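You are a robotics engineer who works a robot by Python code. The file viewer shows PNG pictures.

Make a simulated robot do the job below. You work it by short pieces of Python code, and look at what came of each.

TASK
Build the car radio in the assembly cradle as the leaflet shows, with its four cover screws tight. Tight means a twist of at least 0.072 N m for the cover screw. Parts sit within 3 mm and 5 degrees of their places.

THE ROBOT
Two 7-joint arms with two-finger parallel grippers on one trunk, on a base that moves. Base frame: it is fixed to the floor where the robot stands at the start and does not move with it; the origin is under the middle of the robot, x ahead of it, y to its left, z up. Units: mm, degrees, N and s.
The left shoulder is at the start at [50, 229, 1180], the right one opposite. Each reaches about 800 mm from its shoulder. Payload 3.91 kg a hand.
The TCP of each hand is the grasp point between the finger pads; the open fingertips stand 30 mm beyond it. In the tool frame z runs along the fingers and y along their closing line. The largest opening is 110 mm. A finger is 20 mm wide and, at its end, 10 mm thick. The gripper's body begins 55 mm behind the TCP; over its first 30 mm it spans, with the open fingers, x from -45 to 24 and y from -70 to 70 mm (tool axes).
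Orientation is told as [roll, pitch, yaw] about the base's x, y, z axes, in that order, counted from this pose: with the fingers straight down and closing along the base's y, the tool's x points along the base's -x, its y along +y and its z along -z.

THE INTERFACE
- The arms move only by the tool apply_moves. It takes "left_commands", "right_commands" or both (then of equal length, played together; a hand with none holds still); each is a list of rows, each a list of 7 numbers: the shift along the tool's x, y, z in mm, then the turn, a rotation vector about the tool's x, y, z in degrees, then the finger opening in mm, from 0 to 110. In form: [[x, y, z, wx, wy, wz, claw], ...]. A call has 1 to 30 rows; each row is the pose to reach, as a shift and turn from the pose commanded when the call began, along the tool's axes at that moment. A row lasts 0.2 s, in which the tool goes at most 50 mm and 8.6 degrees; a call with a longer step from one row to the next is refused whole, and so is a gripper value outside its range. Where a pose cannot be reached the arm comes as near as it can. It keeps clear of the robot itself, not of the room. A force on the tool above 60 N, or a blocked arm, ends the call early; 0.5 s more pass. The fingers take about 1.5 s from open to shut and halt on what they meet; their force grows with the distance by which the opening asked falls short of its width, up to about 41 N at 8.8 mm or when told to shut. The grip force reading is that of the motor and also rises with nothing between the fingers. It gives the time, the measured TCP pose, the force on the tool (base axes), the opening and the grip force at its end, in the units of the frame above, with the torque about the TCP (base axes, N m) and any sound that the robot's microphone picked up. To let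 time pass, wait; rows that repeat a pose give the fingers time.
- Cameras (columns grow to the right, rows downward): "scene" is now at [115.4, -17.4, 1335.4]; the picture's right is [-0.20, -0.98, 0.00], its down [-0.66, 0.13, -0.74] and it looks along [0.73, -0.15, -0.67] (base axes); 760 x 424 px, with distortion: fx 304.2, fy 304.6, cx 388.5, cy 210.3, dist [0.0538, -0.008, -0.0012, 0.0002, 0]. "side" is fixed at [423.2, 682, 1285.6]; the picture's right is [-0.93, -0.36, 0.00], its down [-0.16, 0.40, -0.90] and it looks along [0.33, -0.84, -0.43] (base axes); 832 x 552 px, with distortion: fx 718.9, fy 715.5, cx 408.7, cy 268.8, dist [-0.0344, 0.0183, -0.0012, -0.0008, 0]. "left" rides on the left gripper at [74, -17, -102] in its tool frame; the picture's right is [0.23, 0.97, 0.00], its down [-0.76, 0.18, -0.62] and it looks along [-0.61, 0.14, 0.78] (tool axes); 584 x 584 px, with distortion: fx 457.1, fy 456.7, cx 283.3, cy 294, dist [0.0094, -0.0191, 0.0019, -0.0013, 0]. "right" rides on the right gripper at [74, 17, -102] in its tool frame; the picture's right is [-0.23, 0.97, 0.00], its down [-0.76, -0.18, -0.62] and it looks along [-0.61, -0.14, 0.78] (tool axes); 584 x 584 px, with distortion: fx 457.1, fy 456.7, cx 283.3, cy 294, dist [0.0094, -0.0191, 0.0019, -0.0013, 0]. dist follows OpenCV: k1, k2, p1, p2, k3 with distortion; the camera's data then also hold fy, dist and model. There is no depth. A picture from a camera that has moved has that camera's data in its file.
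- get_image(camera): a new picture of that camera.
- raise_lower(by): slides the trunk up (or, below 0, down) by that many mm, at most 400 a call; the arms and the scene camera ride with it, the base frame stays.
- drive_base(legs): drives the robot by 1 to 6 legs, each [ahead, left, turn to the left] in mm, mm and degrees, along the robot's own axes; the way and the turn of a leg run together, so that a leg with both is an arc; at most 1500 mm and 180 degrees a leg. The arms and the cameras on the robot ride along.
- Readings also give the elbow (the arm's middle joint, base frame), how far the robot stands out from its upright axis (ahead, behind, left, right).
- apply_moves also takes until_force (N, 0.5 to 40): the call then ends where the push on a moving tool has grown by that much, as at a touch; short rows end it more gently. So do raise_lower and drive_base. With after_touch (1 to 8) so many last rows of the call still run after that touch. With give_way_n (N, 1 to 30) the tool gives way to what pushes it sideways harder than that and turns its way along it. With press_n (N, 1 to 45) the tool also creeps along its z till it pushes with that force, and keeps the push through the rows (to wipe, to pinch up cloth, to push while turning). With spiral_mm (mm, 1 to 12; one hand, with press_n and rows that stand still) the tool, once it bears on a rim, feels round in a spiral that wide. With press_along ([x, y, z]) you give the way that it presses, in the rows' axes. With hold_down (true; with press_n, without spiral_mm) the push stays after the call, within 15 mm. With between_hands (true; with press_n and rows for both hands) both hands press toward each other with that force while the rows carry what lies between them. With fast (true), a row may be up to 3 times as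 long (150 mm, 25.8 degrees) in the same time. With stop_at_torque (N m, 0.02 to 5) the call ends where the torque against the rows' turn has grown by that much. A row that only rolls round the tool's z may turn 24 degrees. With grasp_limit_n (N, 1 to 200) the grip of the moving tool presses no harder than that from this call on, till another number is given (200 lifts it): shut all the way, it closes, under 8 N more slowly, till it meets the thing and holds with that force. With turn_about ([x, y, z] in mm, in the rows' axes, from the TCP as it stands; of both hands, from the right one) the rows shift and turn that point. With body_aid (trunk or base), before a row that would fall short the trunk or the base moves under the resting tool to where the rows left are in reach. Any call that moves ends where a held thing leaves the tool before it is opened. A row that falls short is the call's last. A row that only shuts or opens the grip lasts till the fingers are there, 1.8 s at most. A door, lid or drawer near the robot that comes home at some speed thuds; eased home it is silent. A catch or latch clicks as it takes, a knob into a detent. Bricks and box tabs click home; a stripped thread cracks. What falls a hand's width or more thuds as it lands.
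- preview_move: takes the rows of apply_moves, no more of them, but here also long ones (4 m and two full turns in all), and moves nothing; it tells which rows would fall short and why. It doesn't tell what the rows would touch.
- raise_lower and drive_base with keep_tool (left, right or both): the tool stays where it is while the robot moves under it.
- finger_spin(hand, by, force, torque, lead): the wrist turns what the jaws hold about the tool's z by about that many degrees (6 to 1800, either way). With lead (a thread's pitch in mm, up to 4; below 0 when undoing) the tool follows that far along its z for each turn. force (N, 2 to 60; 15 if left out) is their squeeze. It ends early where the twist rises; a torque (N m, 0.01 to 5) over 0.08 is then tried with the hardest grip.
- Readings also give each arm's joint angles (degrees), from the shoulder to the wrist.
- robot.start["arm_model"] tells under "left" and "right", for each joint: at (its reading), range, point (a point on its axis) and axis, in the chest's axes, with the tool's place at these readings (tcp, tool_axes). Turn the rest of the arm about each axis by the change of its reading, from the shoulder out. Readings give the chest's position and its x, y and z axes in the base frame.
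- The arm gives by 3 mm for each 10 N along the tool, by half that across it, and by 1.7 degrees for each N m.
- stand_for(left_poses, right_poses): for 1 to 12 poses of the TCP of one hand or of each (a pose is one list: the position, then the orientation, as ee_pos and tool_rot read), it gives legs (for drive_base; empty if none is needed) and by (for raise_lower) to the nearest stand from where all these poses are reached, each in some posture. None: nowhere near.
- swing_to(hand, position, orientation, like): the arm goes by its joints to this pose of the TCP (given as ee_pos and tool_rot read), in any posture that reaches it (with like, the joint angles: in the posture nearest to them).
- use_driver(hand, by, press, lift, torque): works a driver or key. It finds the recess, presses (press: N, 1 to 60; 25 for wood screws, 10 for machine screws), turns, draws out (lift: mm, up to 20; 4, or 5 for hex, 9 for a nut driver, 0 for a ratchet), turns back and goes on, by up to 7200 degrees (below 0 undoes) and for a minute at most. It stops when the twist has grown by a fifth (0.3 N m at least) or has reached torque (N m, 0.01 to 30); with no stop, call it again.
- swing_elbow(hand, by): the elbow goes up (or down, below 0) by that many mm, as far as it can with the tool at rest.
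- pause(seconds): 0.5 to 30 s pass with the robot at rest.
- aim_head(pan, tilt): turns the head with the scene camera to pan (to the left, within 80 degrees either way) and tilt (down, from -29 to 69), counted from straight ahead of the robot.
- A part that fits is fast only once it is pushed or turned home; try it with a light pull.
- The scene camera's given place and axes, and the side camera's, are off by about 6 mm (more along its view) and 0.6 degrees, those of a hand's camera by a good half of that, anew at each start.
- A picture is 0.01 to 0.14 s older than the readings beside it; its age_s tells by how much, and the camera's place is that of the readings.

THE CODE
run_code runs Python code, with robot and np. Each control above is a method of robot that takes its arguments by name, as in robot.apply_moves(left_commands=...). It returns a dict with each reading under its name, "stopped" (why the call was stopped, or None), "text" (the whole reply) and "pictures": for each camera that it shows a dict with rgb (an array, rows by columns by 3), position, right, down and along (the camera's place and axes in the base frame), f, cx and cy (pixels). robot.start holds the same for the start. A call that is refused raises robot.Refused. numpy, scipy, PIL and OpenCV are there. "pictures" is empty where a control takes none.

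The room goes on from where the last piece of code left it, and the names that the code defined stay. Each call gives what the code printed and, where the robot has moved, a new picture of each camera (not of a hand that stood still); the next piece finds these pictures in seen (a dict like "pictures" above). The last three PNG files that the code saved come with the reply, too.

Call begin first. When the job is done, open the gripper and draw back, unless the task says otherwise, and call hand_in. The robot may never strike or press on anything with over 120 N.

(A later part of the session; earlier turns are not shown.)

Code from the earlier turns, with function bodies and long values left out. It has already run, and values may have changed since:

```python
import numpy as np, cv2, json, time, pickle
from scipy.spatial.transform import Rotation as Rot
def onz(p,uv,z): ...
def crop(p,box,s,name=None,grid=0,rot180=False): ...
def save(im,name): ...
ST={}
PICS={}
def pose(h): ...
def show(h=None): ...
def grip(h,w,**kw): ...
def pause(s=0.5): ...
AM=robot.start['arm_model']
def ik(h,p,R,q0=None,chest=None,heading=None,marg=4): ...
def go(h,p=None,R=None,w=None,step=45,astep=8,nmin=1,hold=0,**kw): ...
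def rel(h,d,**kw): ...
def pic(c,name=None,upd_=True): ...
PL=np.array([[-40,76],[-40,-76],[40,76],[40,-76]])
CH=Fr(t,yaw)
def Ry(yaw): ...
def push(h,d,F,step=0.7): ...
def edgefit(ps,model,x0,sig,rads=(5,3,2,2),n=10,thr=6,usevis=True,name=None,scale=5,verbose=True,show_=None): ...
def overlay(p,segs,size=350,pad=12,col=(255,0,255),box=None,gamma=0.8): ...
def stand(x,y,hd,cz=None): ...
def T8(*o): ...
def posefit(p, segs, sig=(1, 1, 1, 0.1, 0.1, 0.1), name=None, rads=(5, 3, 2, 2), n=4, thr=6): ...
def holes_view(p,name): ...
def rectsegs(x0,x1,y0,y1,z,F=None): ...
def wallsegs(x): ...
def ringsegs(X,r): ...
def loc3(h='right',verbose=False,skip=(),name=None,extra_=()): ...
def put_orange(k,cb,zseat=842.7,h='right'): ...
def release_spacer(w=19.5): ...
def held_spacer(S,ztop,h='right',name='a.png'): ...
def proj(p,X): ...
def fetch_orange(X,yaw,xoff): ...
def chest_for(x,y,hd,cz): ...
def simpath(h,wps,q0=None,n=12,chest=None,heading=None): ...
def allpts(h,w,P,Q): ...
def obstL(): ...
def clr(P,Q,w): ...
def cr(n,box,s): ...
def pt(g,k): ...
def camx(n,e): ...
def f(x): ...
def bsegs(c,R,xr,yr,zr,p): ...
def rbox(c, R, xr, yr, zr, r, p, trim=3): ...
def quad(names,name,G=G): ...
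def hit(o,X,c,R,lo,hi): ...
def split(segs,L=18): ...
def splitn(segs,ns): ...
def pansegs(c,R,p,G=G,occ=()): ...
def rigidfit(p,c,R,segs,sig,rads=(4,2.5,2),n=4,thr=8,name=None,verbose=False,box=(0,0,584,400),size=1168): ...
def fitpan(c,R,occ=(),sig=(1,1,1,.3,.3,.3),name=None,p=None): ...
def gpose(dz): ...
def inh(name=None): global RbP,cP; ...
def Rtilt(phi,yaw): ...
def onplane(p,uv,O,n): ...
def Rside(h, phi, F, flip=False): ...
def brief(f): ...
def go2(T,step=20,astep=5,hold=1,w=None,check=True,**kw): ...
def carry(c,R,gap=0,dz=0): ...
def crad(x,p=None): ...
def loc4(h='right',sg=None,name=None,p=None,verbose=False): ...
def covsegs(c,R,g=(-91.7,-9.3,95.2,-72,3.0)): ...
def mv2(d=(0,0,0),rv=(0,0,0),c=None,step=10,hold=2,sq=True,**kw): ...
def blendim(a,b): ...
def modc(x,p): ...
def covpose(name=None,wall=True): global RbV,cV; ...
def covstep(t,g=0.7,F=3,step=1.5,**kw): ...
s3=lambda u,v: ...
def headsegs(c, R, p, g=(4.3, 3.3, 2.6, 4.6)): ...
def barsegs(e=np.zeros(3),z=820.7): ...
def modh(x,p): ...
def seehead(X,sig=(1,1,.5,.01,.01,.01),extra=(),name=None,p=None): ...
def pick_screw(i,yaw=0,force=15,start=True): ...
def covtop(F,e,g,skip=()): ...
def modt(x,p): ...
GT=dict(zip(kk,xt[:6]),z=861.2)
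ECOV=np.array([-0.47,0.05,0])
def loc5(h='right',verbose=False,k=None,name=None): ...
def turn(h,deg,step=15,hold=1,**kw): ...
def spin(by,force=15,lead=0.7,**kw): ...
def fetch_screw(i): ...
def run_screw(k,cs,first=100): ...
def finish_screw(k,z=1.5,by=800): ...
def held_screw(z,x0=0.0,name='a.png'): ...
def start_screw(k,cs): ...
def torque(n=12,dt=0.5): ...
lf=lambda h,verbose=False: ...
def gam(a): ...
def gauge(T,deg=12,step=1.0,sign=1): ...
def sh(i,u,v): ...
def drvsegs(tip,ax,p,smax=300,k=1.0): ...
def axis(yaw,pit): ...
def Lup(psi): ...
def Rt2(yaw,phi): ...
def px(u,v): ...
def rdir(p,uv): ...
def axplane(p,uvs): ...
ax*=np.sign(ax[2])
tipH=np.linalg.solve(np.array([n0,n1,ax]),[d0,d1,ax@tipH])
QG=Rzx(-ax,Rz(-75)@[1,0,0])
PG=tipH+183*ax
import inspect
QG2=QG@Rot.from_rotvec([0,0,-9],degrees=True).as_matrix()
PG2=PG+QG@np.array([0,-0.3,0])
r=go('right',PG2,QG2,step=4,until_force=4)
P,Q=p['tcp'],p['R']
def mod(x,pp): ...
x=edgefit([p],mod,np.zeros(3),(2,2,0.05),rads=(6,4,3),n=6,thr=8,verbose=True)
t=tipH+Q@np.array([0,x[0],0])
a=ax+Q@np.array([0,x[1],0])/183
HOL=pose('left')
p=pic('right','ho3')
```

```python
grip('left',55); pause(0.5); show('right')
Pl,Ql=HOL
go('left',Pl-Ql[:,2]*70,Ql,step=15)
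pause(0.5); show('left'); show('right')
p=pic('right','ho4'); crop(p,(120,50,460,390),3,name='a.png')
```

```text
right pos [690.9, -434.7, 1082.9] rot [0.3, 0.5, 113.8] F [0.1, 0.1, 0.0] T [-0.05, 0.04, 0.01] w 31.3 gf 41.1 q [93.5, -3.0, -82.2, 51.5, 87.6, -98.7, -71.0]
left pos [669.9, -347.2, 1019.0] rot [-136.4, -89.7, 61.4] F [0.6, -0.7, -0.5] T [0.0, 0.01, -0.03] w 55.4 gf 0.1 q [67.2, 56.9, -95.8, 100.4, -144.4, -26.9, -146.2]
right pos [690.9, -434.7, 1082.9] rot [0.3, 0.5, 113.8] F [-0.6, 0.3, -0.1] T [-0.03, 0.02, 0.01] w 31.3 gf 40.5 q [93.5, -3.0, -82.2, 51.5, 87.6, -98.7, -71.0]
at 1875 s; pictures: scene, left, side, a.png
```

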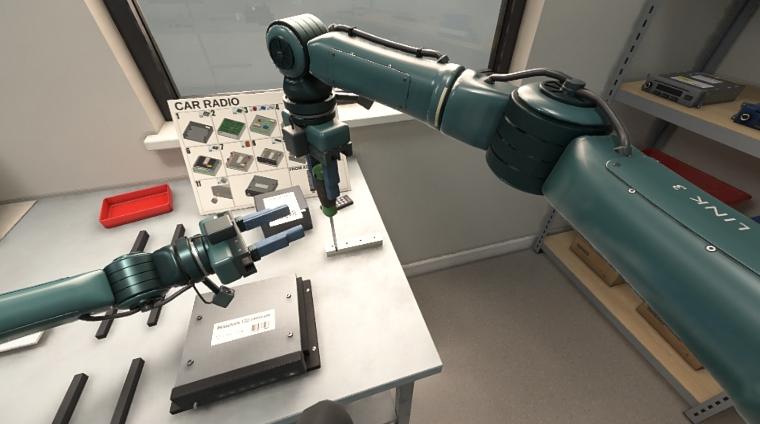

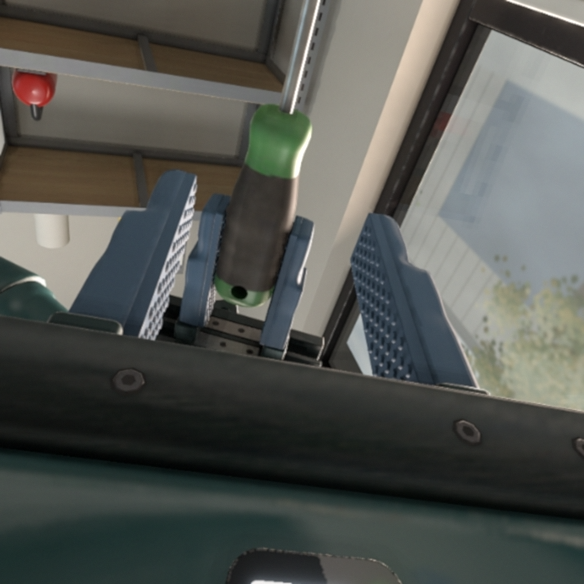

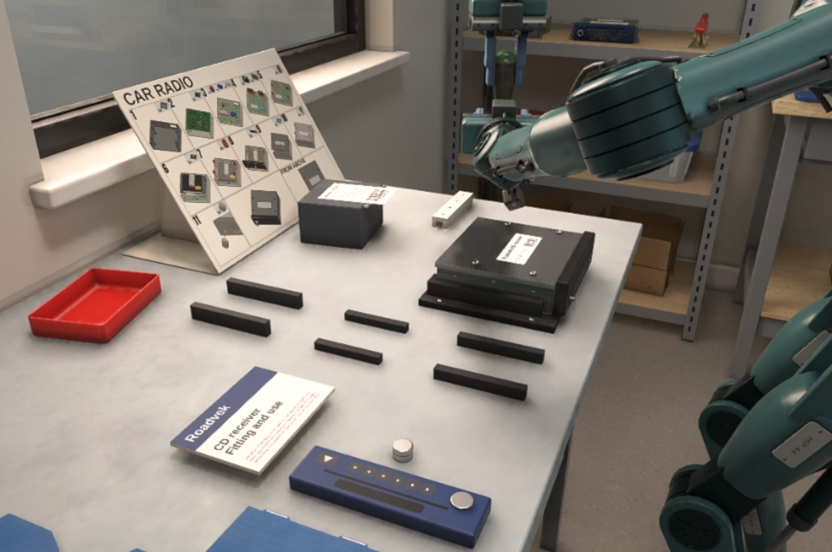

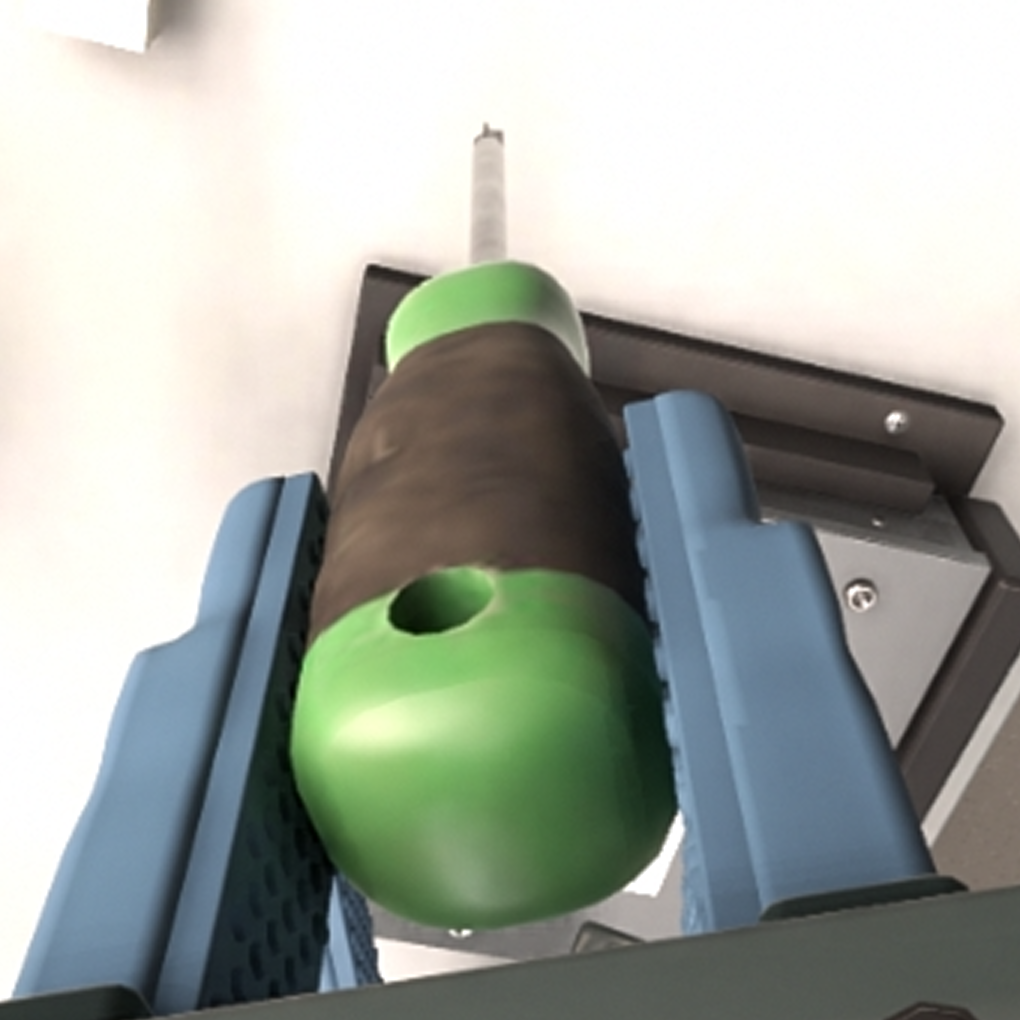

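```python
print(AM['right']['range'])
Pl2,Ql2=pose('left')
for tgt,Qt in (((620,-130,1060),Ql2),((600,-20,1100),Lup(-60)),((560,60,1100),Lup(-45)),((600,80,1100),Lup(-30))):
    print(tgt,simpath('left',[pose('left'),(np.array(tgt,float),Qt)]))
SC=[CH.w([*PL[k],865.2]) for k in range(4)]
print(SC)
for k in range(4):
    for yaw in (20,60,100):
        P1=SC[k]+[0,0,190]
        print(k,yaw,simpath('right',[pose('right'),(P1+[0,0,30],Ry(yaw)),(P1,Ry(yaw))]))
```

```text
[[-66.0, 170.0], [-23.0, 147.0], [-147.0, 147.0], [2.0, 144.0], [-164.0, 164.0], [-115.0, 115.0], [-172.0, 172.0]]
(620, -130, 1060) (array([ 112.,   88., -143.,  103., -160.,  -55., -129.]), np.float64(6.4), 4, array([ 334.,  154., 1203.]))
(600, -20, 1100) (array([  68.,  108.,  -95.,  105., -160.,  -56., -123.]), np.float64(0.0), 4, array([ 238.,  165., 1237.]))
(560, 60, 1100) (array([  60.,  120.,  -98.,  106., -147.,  -59., -134.]), np.float64(0.0), 17, array([ 185.,  153., 1276.]))
(600, 80, 1100) (array([  58.,  119.,  -95.,  109., -130.,  -46., -146.]), np.float64(0.0), 15, array([ 194.,  155., 1278.]))
[array([ 572.2 , -174.16,  865.2 ]), array([ 566.27, -326.04,  865.2 ]), array([ 652.14, -177.28,  865.2 ]), array([ 646.21, -329.16,  865.2 ])]
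0 20 (array([ 96., -19., -90.,  69.,  95., -78.,  56.]), np.float64(52.2), 4, array([ 456., -533., 1237.]))
0 60 (array([ 96., -19., -90.,  69.,  95., -78.,  16.]), np.float64(52.2), 4, array([ 456., -533., 1237.]))
0 100 (array([ 96., -19., -90.,  69.,  95., -78., -24.]), np.float64(52.1), 4, array([ 456., -533., 1237.]))
1 20 (array([ 89.,  -6., -83.,  80.,  88., -97.,  53.]), np.float64(0.0), 15, array([ 462., -606., 1208.]))
1 60 (array([ 89.,  -6., -83.,  80.,  88., -97.,  13.]), np.float64(0.0), 15, array([ 462., -606., 1209.]))
1 100 (array([ 90.,  -6., -83.,  80.,  88., -97., -27.]), np.float64(0.0), 15, array([ 462., -606., 1210.]))
2 20 (array([ 94., -19., -90.,  58.,  93., -74.,  45.]), np.float64(72.3), 4, array([ 456., -533., 1229.]))
2 60 (array([ 94., -19., -90.,  58.,  93., -74.,   5.]), np.float64(72.3), 4, array([ 456., -533., 1229.]))
2 100 (array([ 94., -19., -90.,  58.,  93., -74., -35.]), np.float64(72.3), 4, array([ 456., -533., 1229.]))
3 20 (array([ 90., -13., -83.,  54.,  86., -96.,  36.]), np.float64(0.0), 9, array([ 461., -564., 1214.]))
3 60 (array([ 91., -13., -83.,  54.,  86., -96.,  -4.]), np.float64(0.0), 9, array([ 461., -564., 1215.]))
3 100 (array([ 91., -13., -83.,  54.,  87., -96., -44.]), np.float64(0.0), 9, array([ 461., -564., 1216.]))
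at 1875 s; pictures: none, as the robot has not moved
```

```python
go('left',np.array([560,60,1100.]),Lup(-45),step=30); show('left')
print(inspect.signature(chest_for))
for st in ((150,-250,15),(150,-150,0),(170,-120,0),(150,-100,-10),(170,-180,10)):
  for cz in (1210,):
    ch=chest_for(st[0],st[1],st[2],cz) if len(inspect.signature(chest_for).parameters)>=4 else None
    print(st,cz,ch)
    for k in range(4):
        P1=SC[k]+[0,0,190]
        q,e=ik('right',P1,Ry(70),q0=np.array([90,-6,-83,80,88,-97,0.]),chest=ch,heading=st[2])
        print('  ',k,q.round(),round(e,1))
```

```text
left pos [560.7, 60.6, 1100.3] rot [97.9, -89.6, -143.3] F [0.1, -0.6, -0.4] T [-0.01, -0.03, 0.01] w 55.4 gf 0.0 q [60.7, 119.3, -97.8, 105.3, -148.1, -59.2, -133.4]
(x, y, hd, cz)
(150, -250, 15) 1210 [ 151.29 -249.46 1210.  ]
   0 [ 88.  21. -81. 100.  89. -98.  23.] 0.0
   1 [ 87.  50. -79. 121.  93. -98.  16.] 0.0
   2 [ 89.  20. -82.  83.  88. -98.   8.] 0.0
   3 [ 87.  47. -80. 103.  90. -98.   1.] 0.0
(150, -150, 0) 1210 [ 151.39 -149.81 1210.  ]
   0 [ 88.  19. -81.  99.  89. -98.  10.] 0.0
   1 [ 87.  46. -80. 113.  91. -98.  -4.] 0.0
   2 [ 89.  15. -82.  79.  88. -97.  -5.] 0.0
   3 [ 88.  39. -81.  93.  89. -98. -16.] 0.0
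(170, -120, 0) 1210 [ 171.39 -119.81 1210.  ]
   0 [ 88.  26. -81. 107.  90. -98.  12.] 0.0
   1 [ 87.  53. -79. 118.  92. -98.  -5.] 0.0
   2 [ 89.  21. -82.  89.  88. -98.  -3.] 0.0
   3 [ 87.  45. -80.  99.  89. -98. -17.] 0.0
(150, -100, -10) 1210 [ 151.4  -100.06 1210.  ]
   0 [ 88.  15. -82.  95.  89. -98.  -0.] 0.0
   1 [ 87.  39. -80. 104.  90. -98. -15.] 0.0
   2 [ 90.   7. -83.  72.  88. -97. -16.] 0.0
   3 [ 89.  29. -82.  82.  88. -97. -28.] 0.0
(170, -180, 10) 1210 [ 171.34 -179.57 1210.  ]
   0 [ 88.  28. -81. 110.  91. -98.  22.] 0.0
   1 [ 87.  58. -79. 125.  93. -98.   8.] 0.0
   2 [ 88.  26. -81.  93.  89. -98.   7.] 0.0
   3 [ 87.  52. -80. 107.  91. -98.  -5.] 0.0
at 1879 s; pictures: scene, left, side
```

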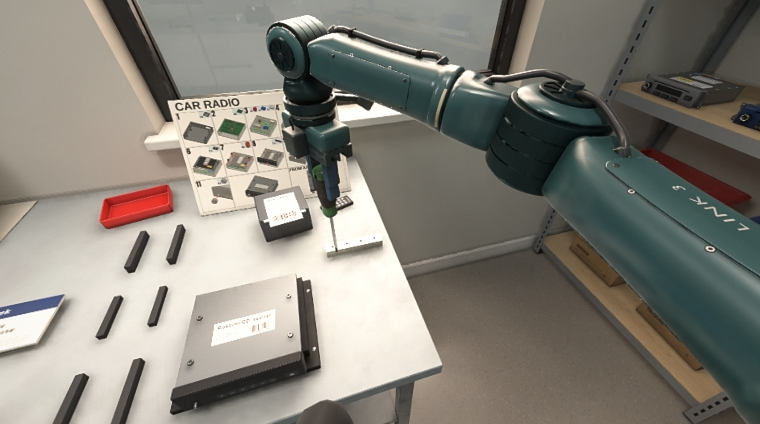

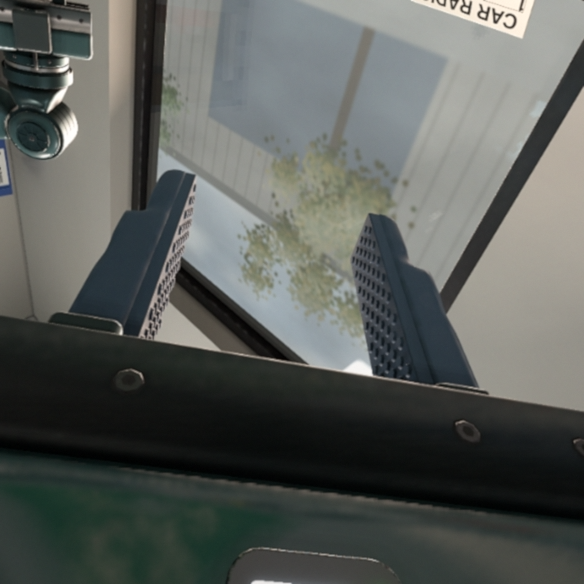

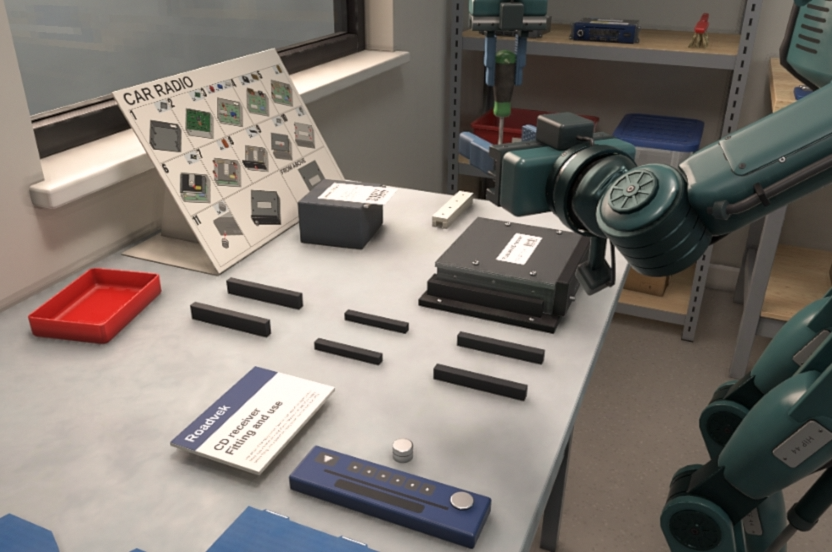

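```python
go('right',np.array([640,-430,1110.]),Ry(70),step=25); show('right')
stand(150,-170,0,1210)
show('right'); show('left')
TIP=np.array([0.3,-0.3,182.2])
go('right',SC[3]+[0,0,182+45],Ry(70),step=25)
go('right',SC[3]+[0,0,182+25],Ry(70),step=10); pause(0.5)
p=pic('right','d0'); crop(p,(200,40,370,170),6,name='a.png',grid=10)
show('right')
```

```text
right pos [640.4, -430.3, 1111.7] rot [-0.3, 0.1, 70.4] F [0.1, -0.1, -0.4] T [-0.02, -0.03, 0.0] w 31.3 gf 41.2 q [94.1, 4.0, -78.4, 70.4, 89.7, -102.6, -15.2]
base [152.8, -168.4, 0.2] chest [155.1, -166.6, 1210.2]
right pos [647.5, -136.9, 1111.4] rot [-0.2, 0.1, 82.0] F [0.5, 0.1, -0.5] T [0.0, 0.0, 0.03] w 31.3 gf 41.5 q [94.0, 4.0, -78.4, 70.5, 89.7, -102.6, -15.3]
left pos [472.2, 326.4, 1101.3] rot [106.4, -89.6, -140.0] F [-0.3, 0.8, -0.2] T [-0.01, 0.01, 0.01] w 55.4 gf 0.1 q [60.3, 119.3, -97.4, 105.5, -147.8, -59.1, -133.6]
right pos [645.6, -330.9, 1072.0] rot [-0.2, 0.0, 69.6] F [-0.6, 1.1, -0.3] T [-0.01, 0.01, 0.04] w 31.3 gf 40.7 q [89.6, 36.7, -80.5, 92.9, 90.1, -99.3, -13.6]
at 1889 s; pictures: scene, right, left, side, a.png
```

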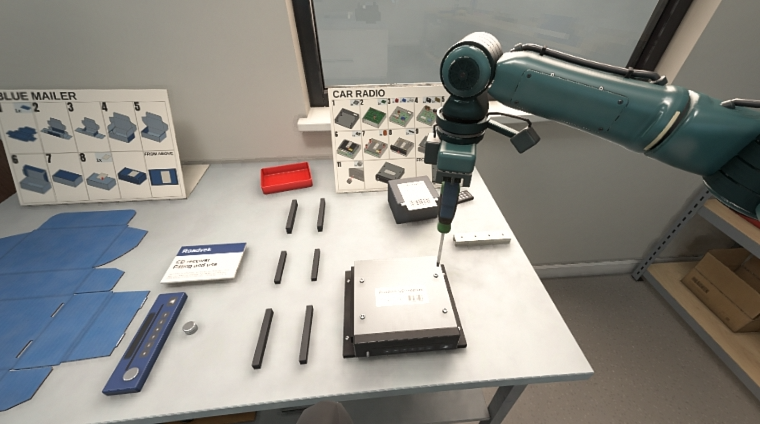

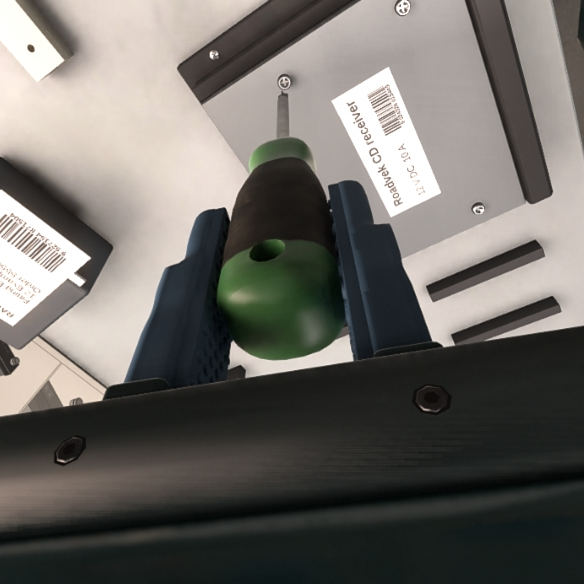

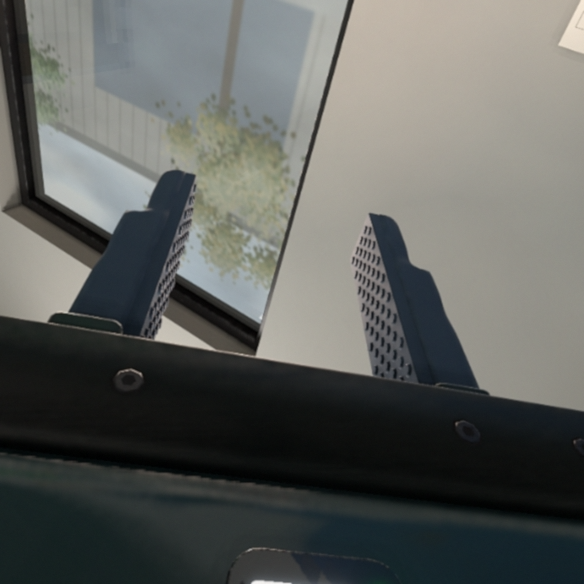

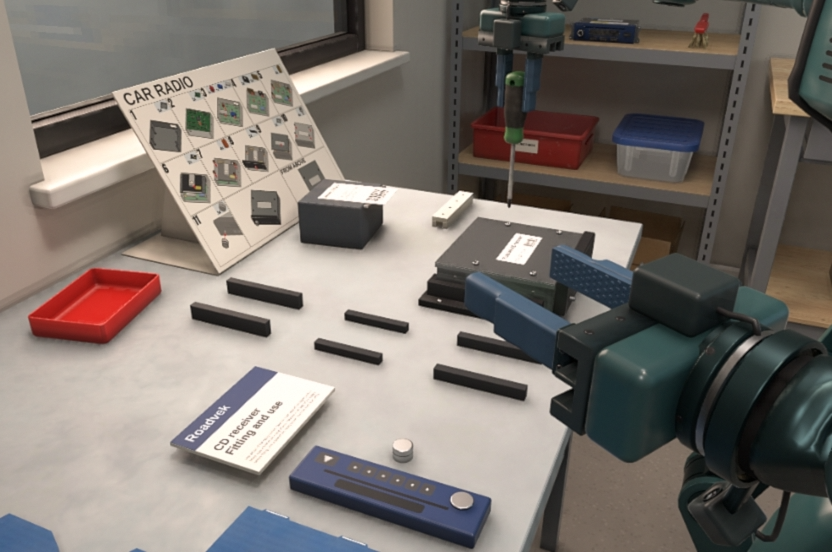

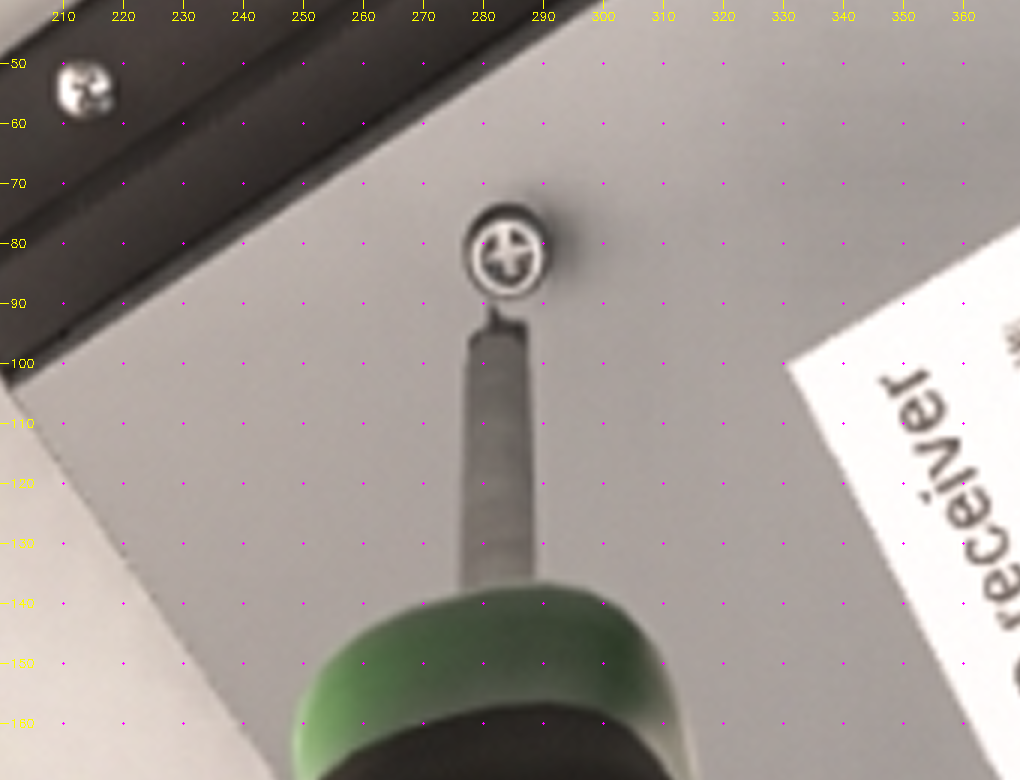

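```python
P,Q=p['tcp'],p['R']
for z in (175,182,190,207): print(z,proj(p,P+Q@np.array([0,0,z])))
hs=onz(p,(283.8,82.2),865.0); print('head',hs,Q.T@(hs-P),SC[3])
DONE=[0,1,2,3]
q=loc4('right',covtop(CH,ECOV,GT,skip=DONE),p=p,name='b.png',verbose=True)
print(q['tcp']-p['tcp'],proj(q,SC[3]), q['R'].T@(SC[3]-q['tcp']))
t0=P+Q@np.array([0,0,182.2])
def mod(x,pp): return drvsegs(t0+Q@np.array([x[3],x[0],0]),-Q[:,2]+Q@np.array([0,x[1],0])/183,pp,k=1+x[2])
x=edgefit([p],mod,np.zeros(4),(2,2,0.05,0.01),rads=(4,3,2),n=6,thr=8,verbose=True)
save(overlay(p,mod(x,p),size=1000,box=(200,40,370,210)),'a.png')
p4=PICS['ho4']; crop(p4,(262,80,302,120),24,name='c.png',grid=5)
```

```text
175 [283.4  95.2]
182 [283.43  91.83]
190 [283.46  88.13]
207 [283.52  80.82]
head [ 646.42 -329.84  865.  ] [ -0.87  -0.02 207.17] [ 646.21 -329.16  865.2 ]
fit [ 0.34 -0.52  0.55 -0.05 -0.02 -0.09] n 94 med px 0.02
[-0.34  0.52 -0.55] [283.5  82.7] [ -0.94  -0.23 206.42]
fit [-0.53  0.46  0.05  0.  ] n 93 med px 0.48
at 1889 s; pictures: b.png, a.png, c.png
```

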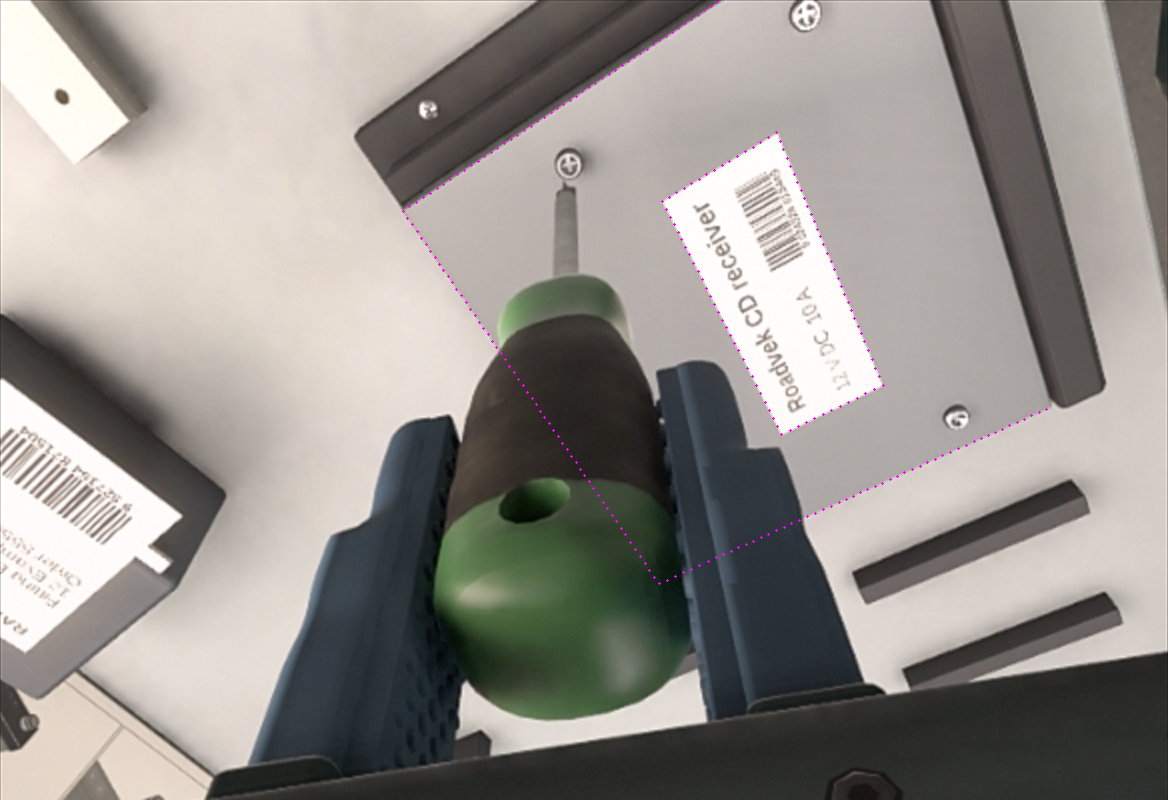

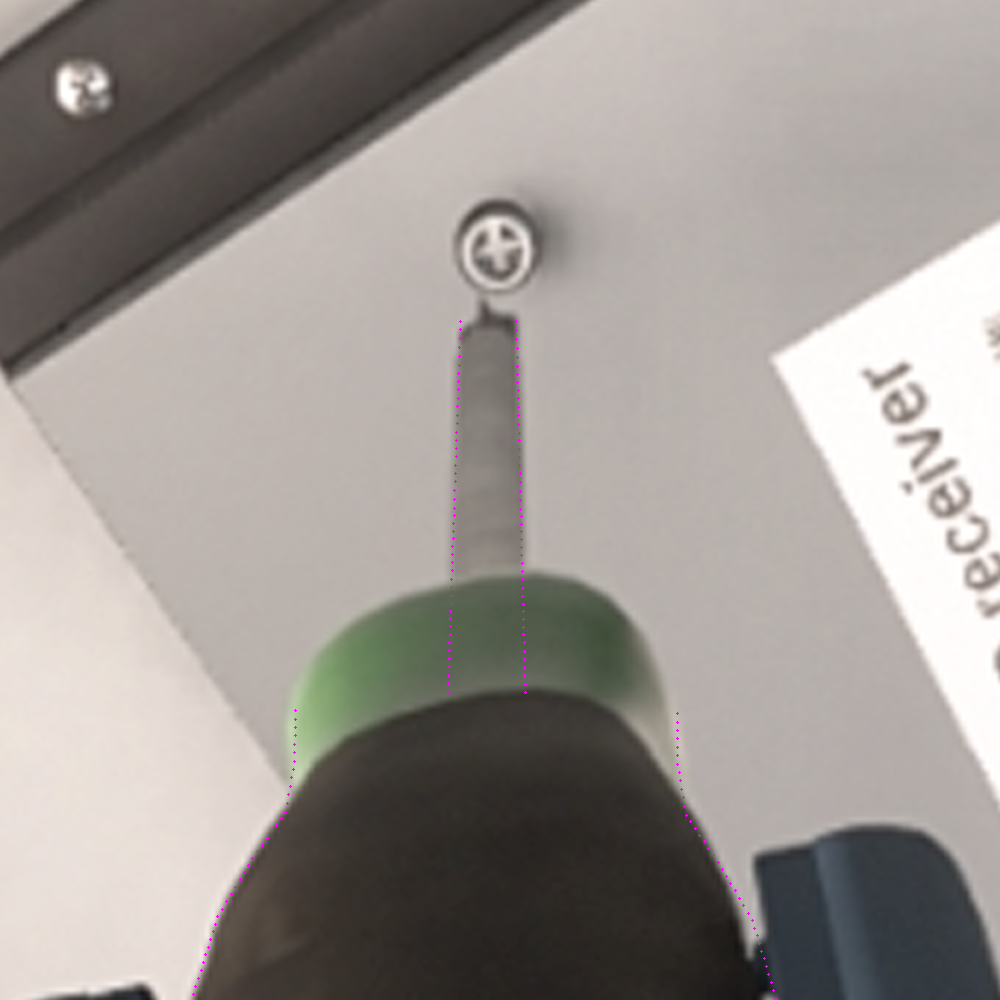

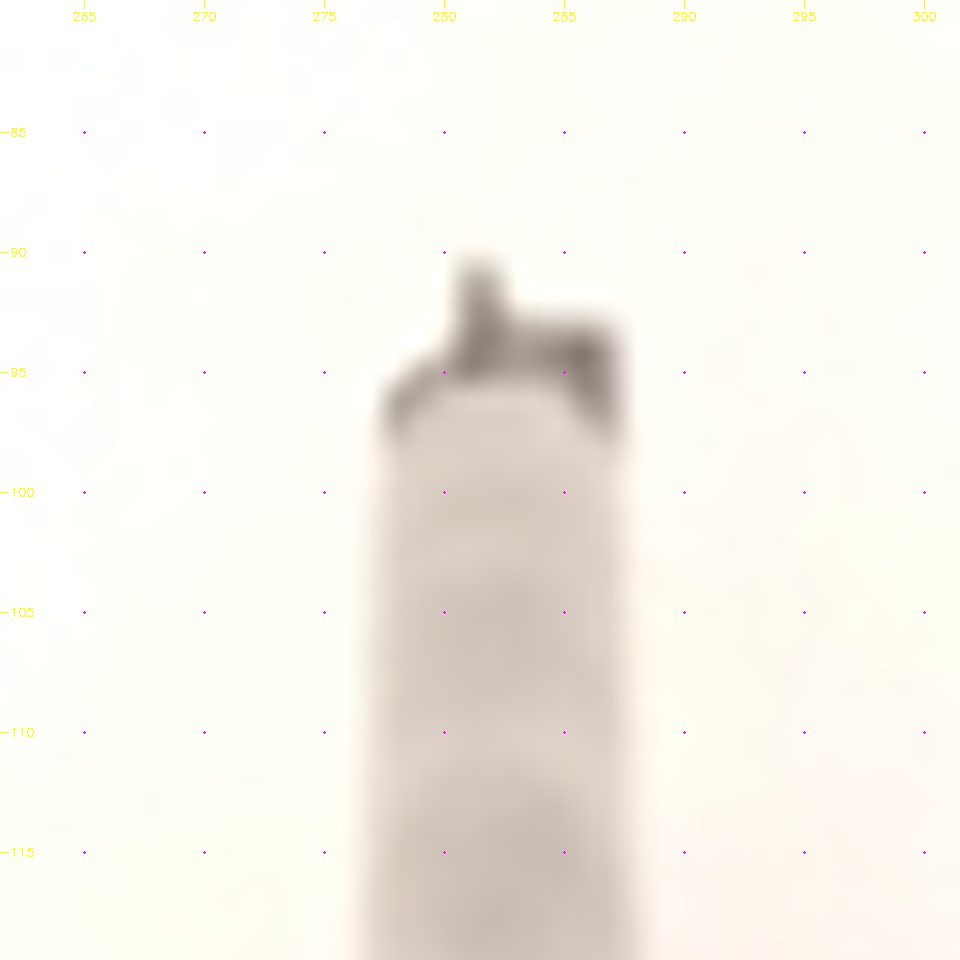

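```python
ps=pic('side','ds'); crop(ps,(485,165,535,235),14,name='a.png',grid=5)
Pq,Qq=q['tcp'],q['R']
for z in (175,179,182,185): print(z,proj(ps,Pq+Qq@np.array([0,-0.5,z])))
print(proj(ps,SC[3]),proj(ps,SC[3]-[0,0,4]))
```

```text
175 [513.71 207.32]
179 [513.54 209.77]
182 [513.42 211.61]
185 [513.29 213.44]
[512.21 226.61] [512.05 229.  ]
at 1889 s; pictures: a.png
```

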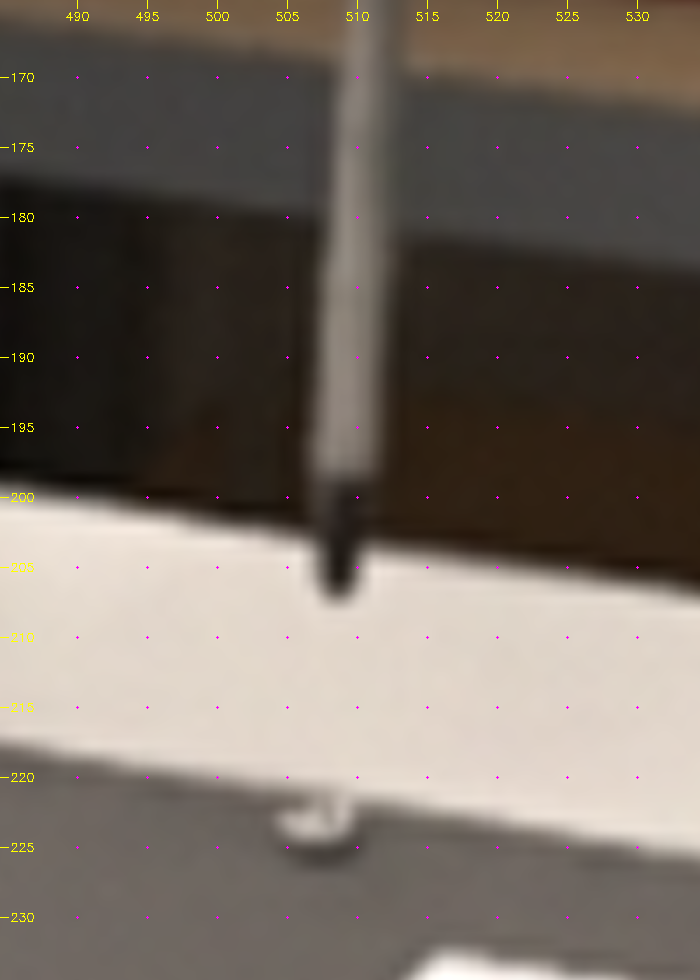

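```python
TIP=np.array([-0.2,-0.5,182.2])
def hover(k,hh,yaw=70,n=3,tol=0.35,name=None):
    Qd=Ry(yaw); tgt=SC[k]+[0,0,hh]
    go('right',tgt-Qd@TIP,Qd,step=8); pause(0.5)
    for i in range(n+1):
        p=pic('right','hv'); q=loc4('right',covtop(CH,ECOV,GT,skip=DONE),p=p)
        t=q['tcp']+q['R']@TIP; e=tgt-t; tilt=np.degrees(np.arccos(-q['R'][2,2]))
        print('  k',k,'tip err',(-e).round(2),'tilt',round(tilt,2))
        if np.hypot(*e[:2])<tol and abs(e[2])<1.2 or i==n: break
        rel('right',e*0.8); pause(0.5)
    PICS['hv']=q
    if name:
        im=overlay(q,covtop(CH,ECOV,GT,skip=DONE),size=900,box=(253,60,313,120)); save(im,name)
    return q
q=hover(3,12,name='a.png')
show('right')
```

```text
k 3 tip err [0.67 0.87 0.11] tilt 0.07
  k 3 tip err [-0.31  1.03 -0.15] tilt 0.05
  k 3 tip err [ 0.67 -0.17  0.53] tilt 0.07
  k 3 tip err [-0.75  0.04  0.09] tilt 0.08
right pos [645.2, -329.4, 1059.4] rot [-0.1, 0.0, 70.2] F [0.6, -0.1, -0.8] T [0.01, 0.03, 0.02] w 31.5 gf 41.0 q [88.3, 36.9, -80.9, 93.3, 89.1, -98.1, -14.0]
at 1893 s; pictures: scene, right, side, a.png
```

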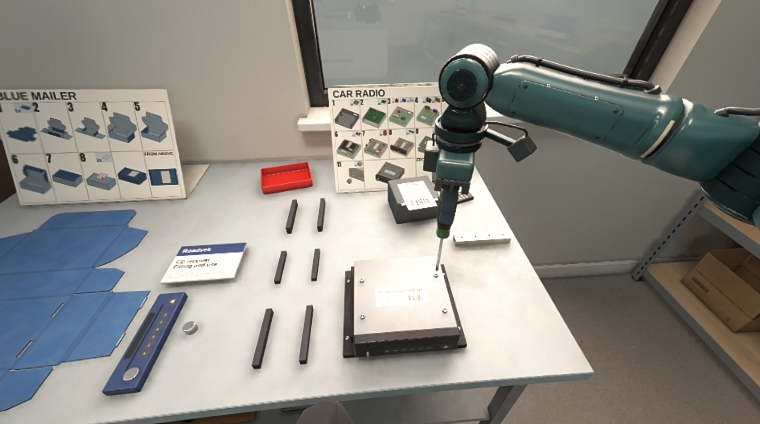

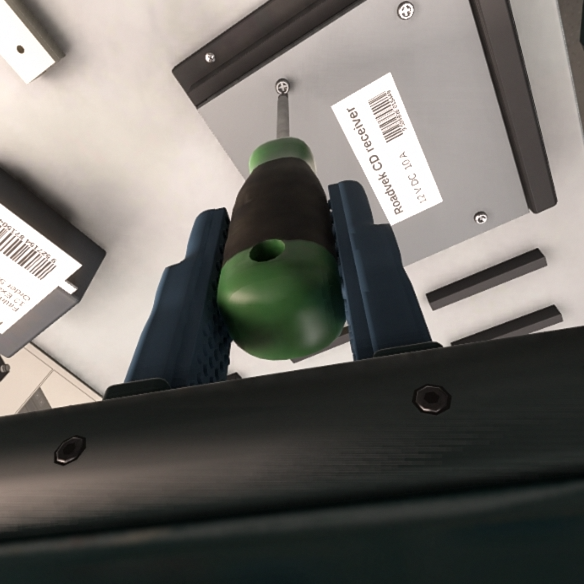

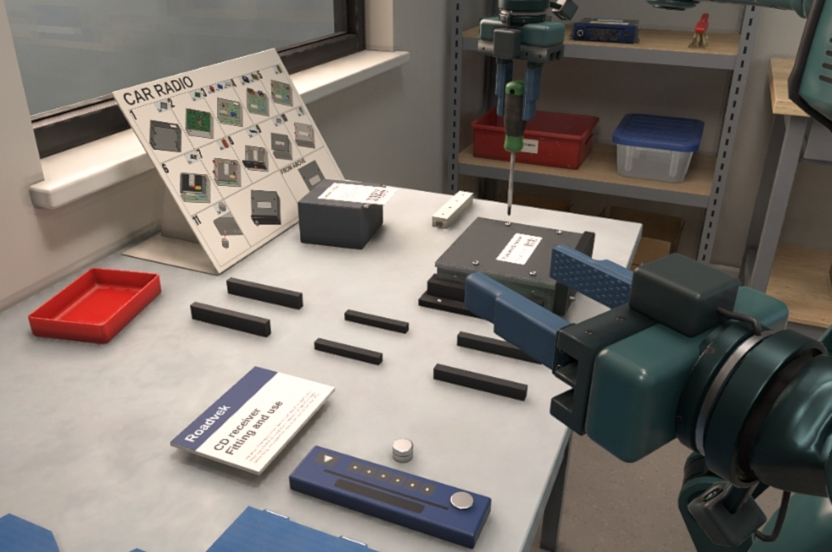

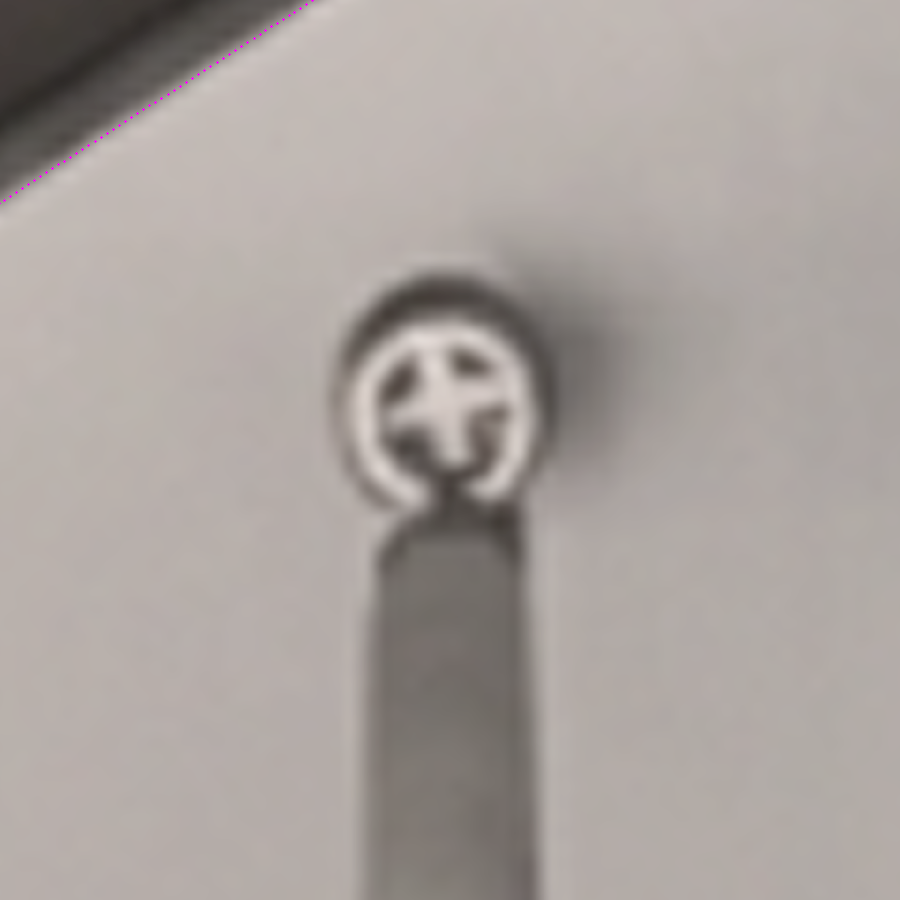

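```python
def tipnow(k,name=None):
    p=pic('right','tn'); q=loc4('right',covtop(CH,ECOV,GT,skip=DONE),p=p); t=q['tcp']+q['R']@TIP
    print('  tip-head',(t-SC[k]).round(2),'tilt',round(np.degrees(np.arccos(-q['R'][2,2])),2),'yaw',ST['right_tool_rot'][2],'F',ST['right_ft_force'],'T',ST['right_wrist_torque'])
    if name: crop(p,(253,60,313,120),12,name=name)
    return t-SC[k]
rel('right',np.array([0.4,0,-7.]),step=4); pause(0.5); e=tipnow(3)
push('right',np.array([-e[0]*0.7,-e[1]*0.7,-11]),3,step=0.6); pause(0.6)
e=tipnow(3,'a.png')
ps=pic('side','ds'); crop(ps,(485,185,535,235),14,name='b.png',grid=5)
```

```text
tip-head [-0.57 -0.08  5.05] tilt 0.08 yaw 70.2 F [0.8, 0.9, -0.5] T [0.0, 0.02, 0.02]
  >> stopped in row 19 (right hand): force stop
   push -> [645.9, -329.0, 1044.5] [-0.7, -0.8, 0.2] [-0.03, -0.02, 0.02] w 31.5
  tip-head [-0.17 -0.02 -3.3 ] tilt 0.01 yaw 70.2 F [-0.8, 0.0, 0.5] T [-0.05, 0.09, -0.03]
at 1899 s; pictures: scene, right, side, a.png, b.png
```

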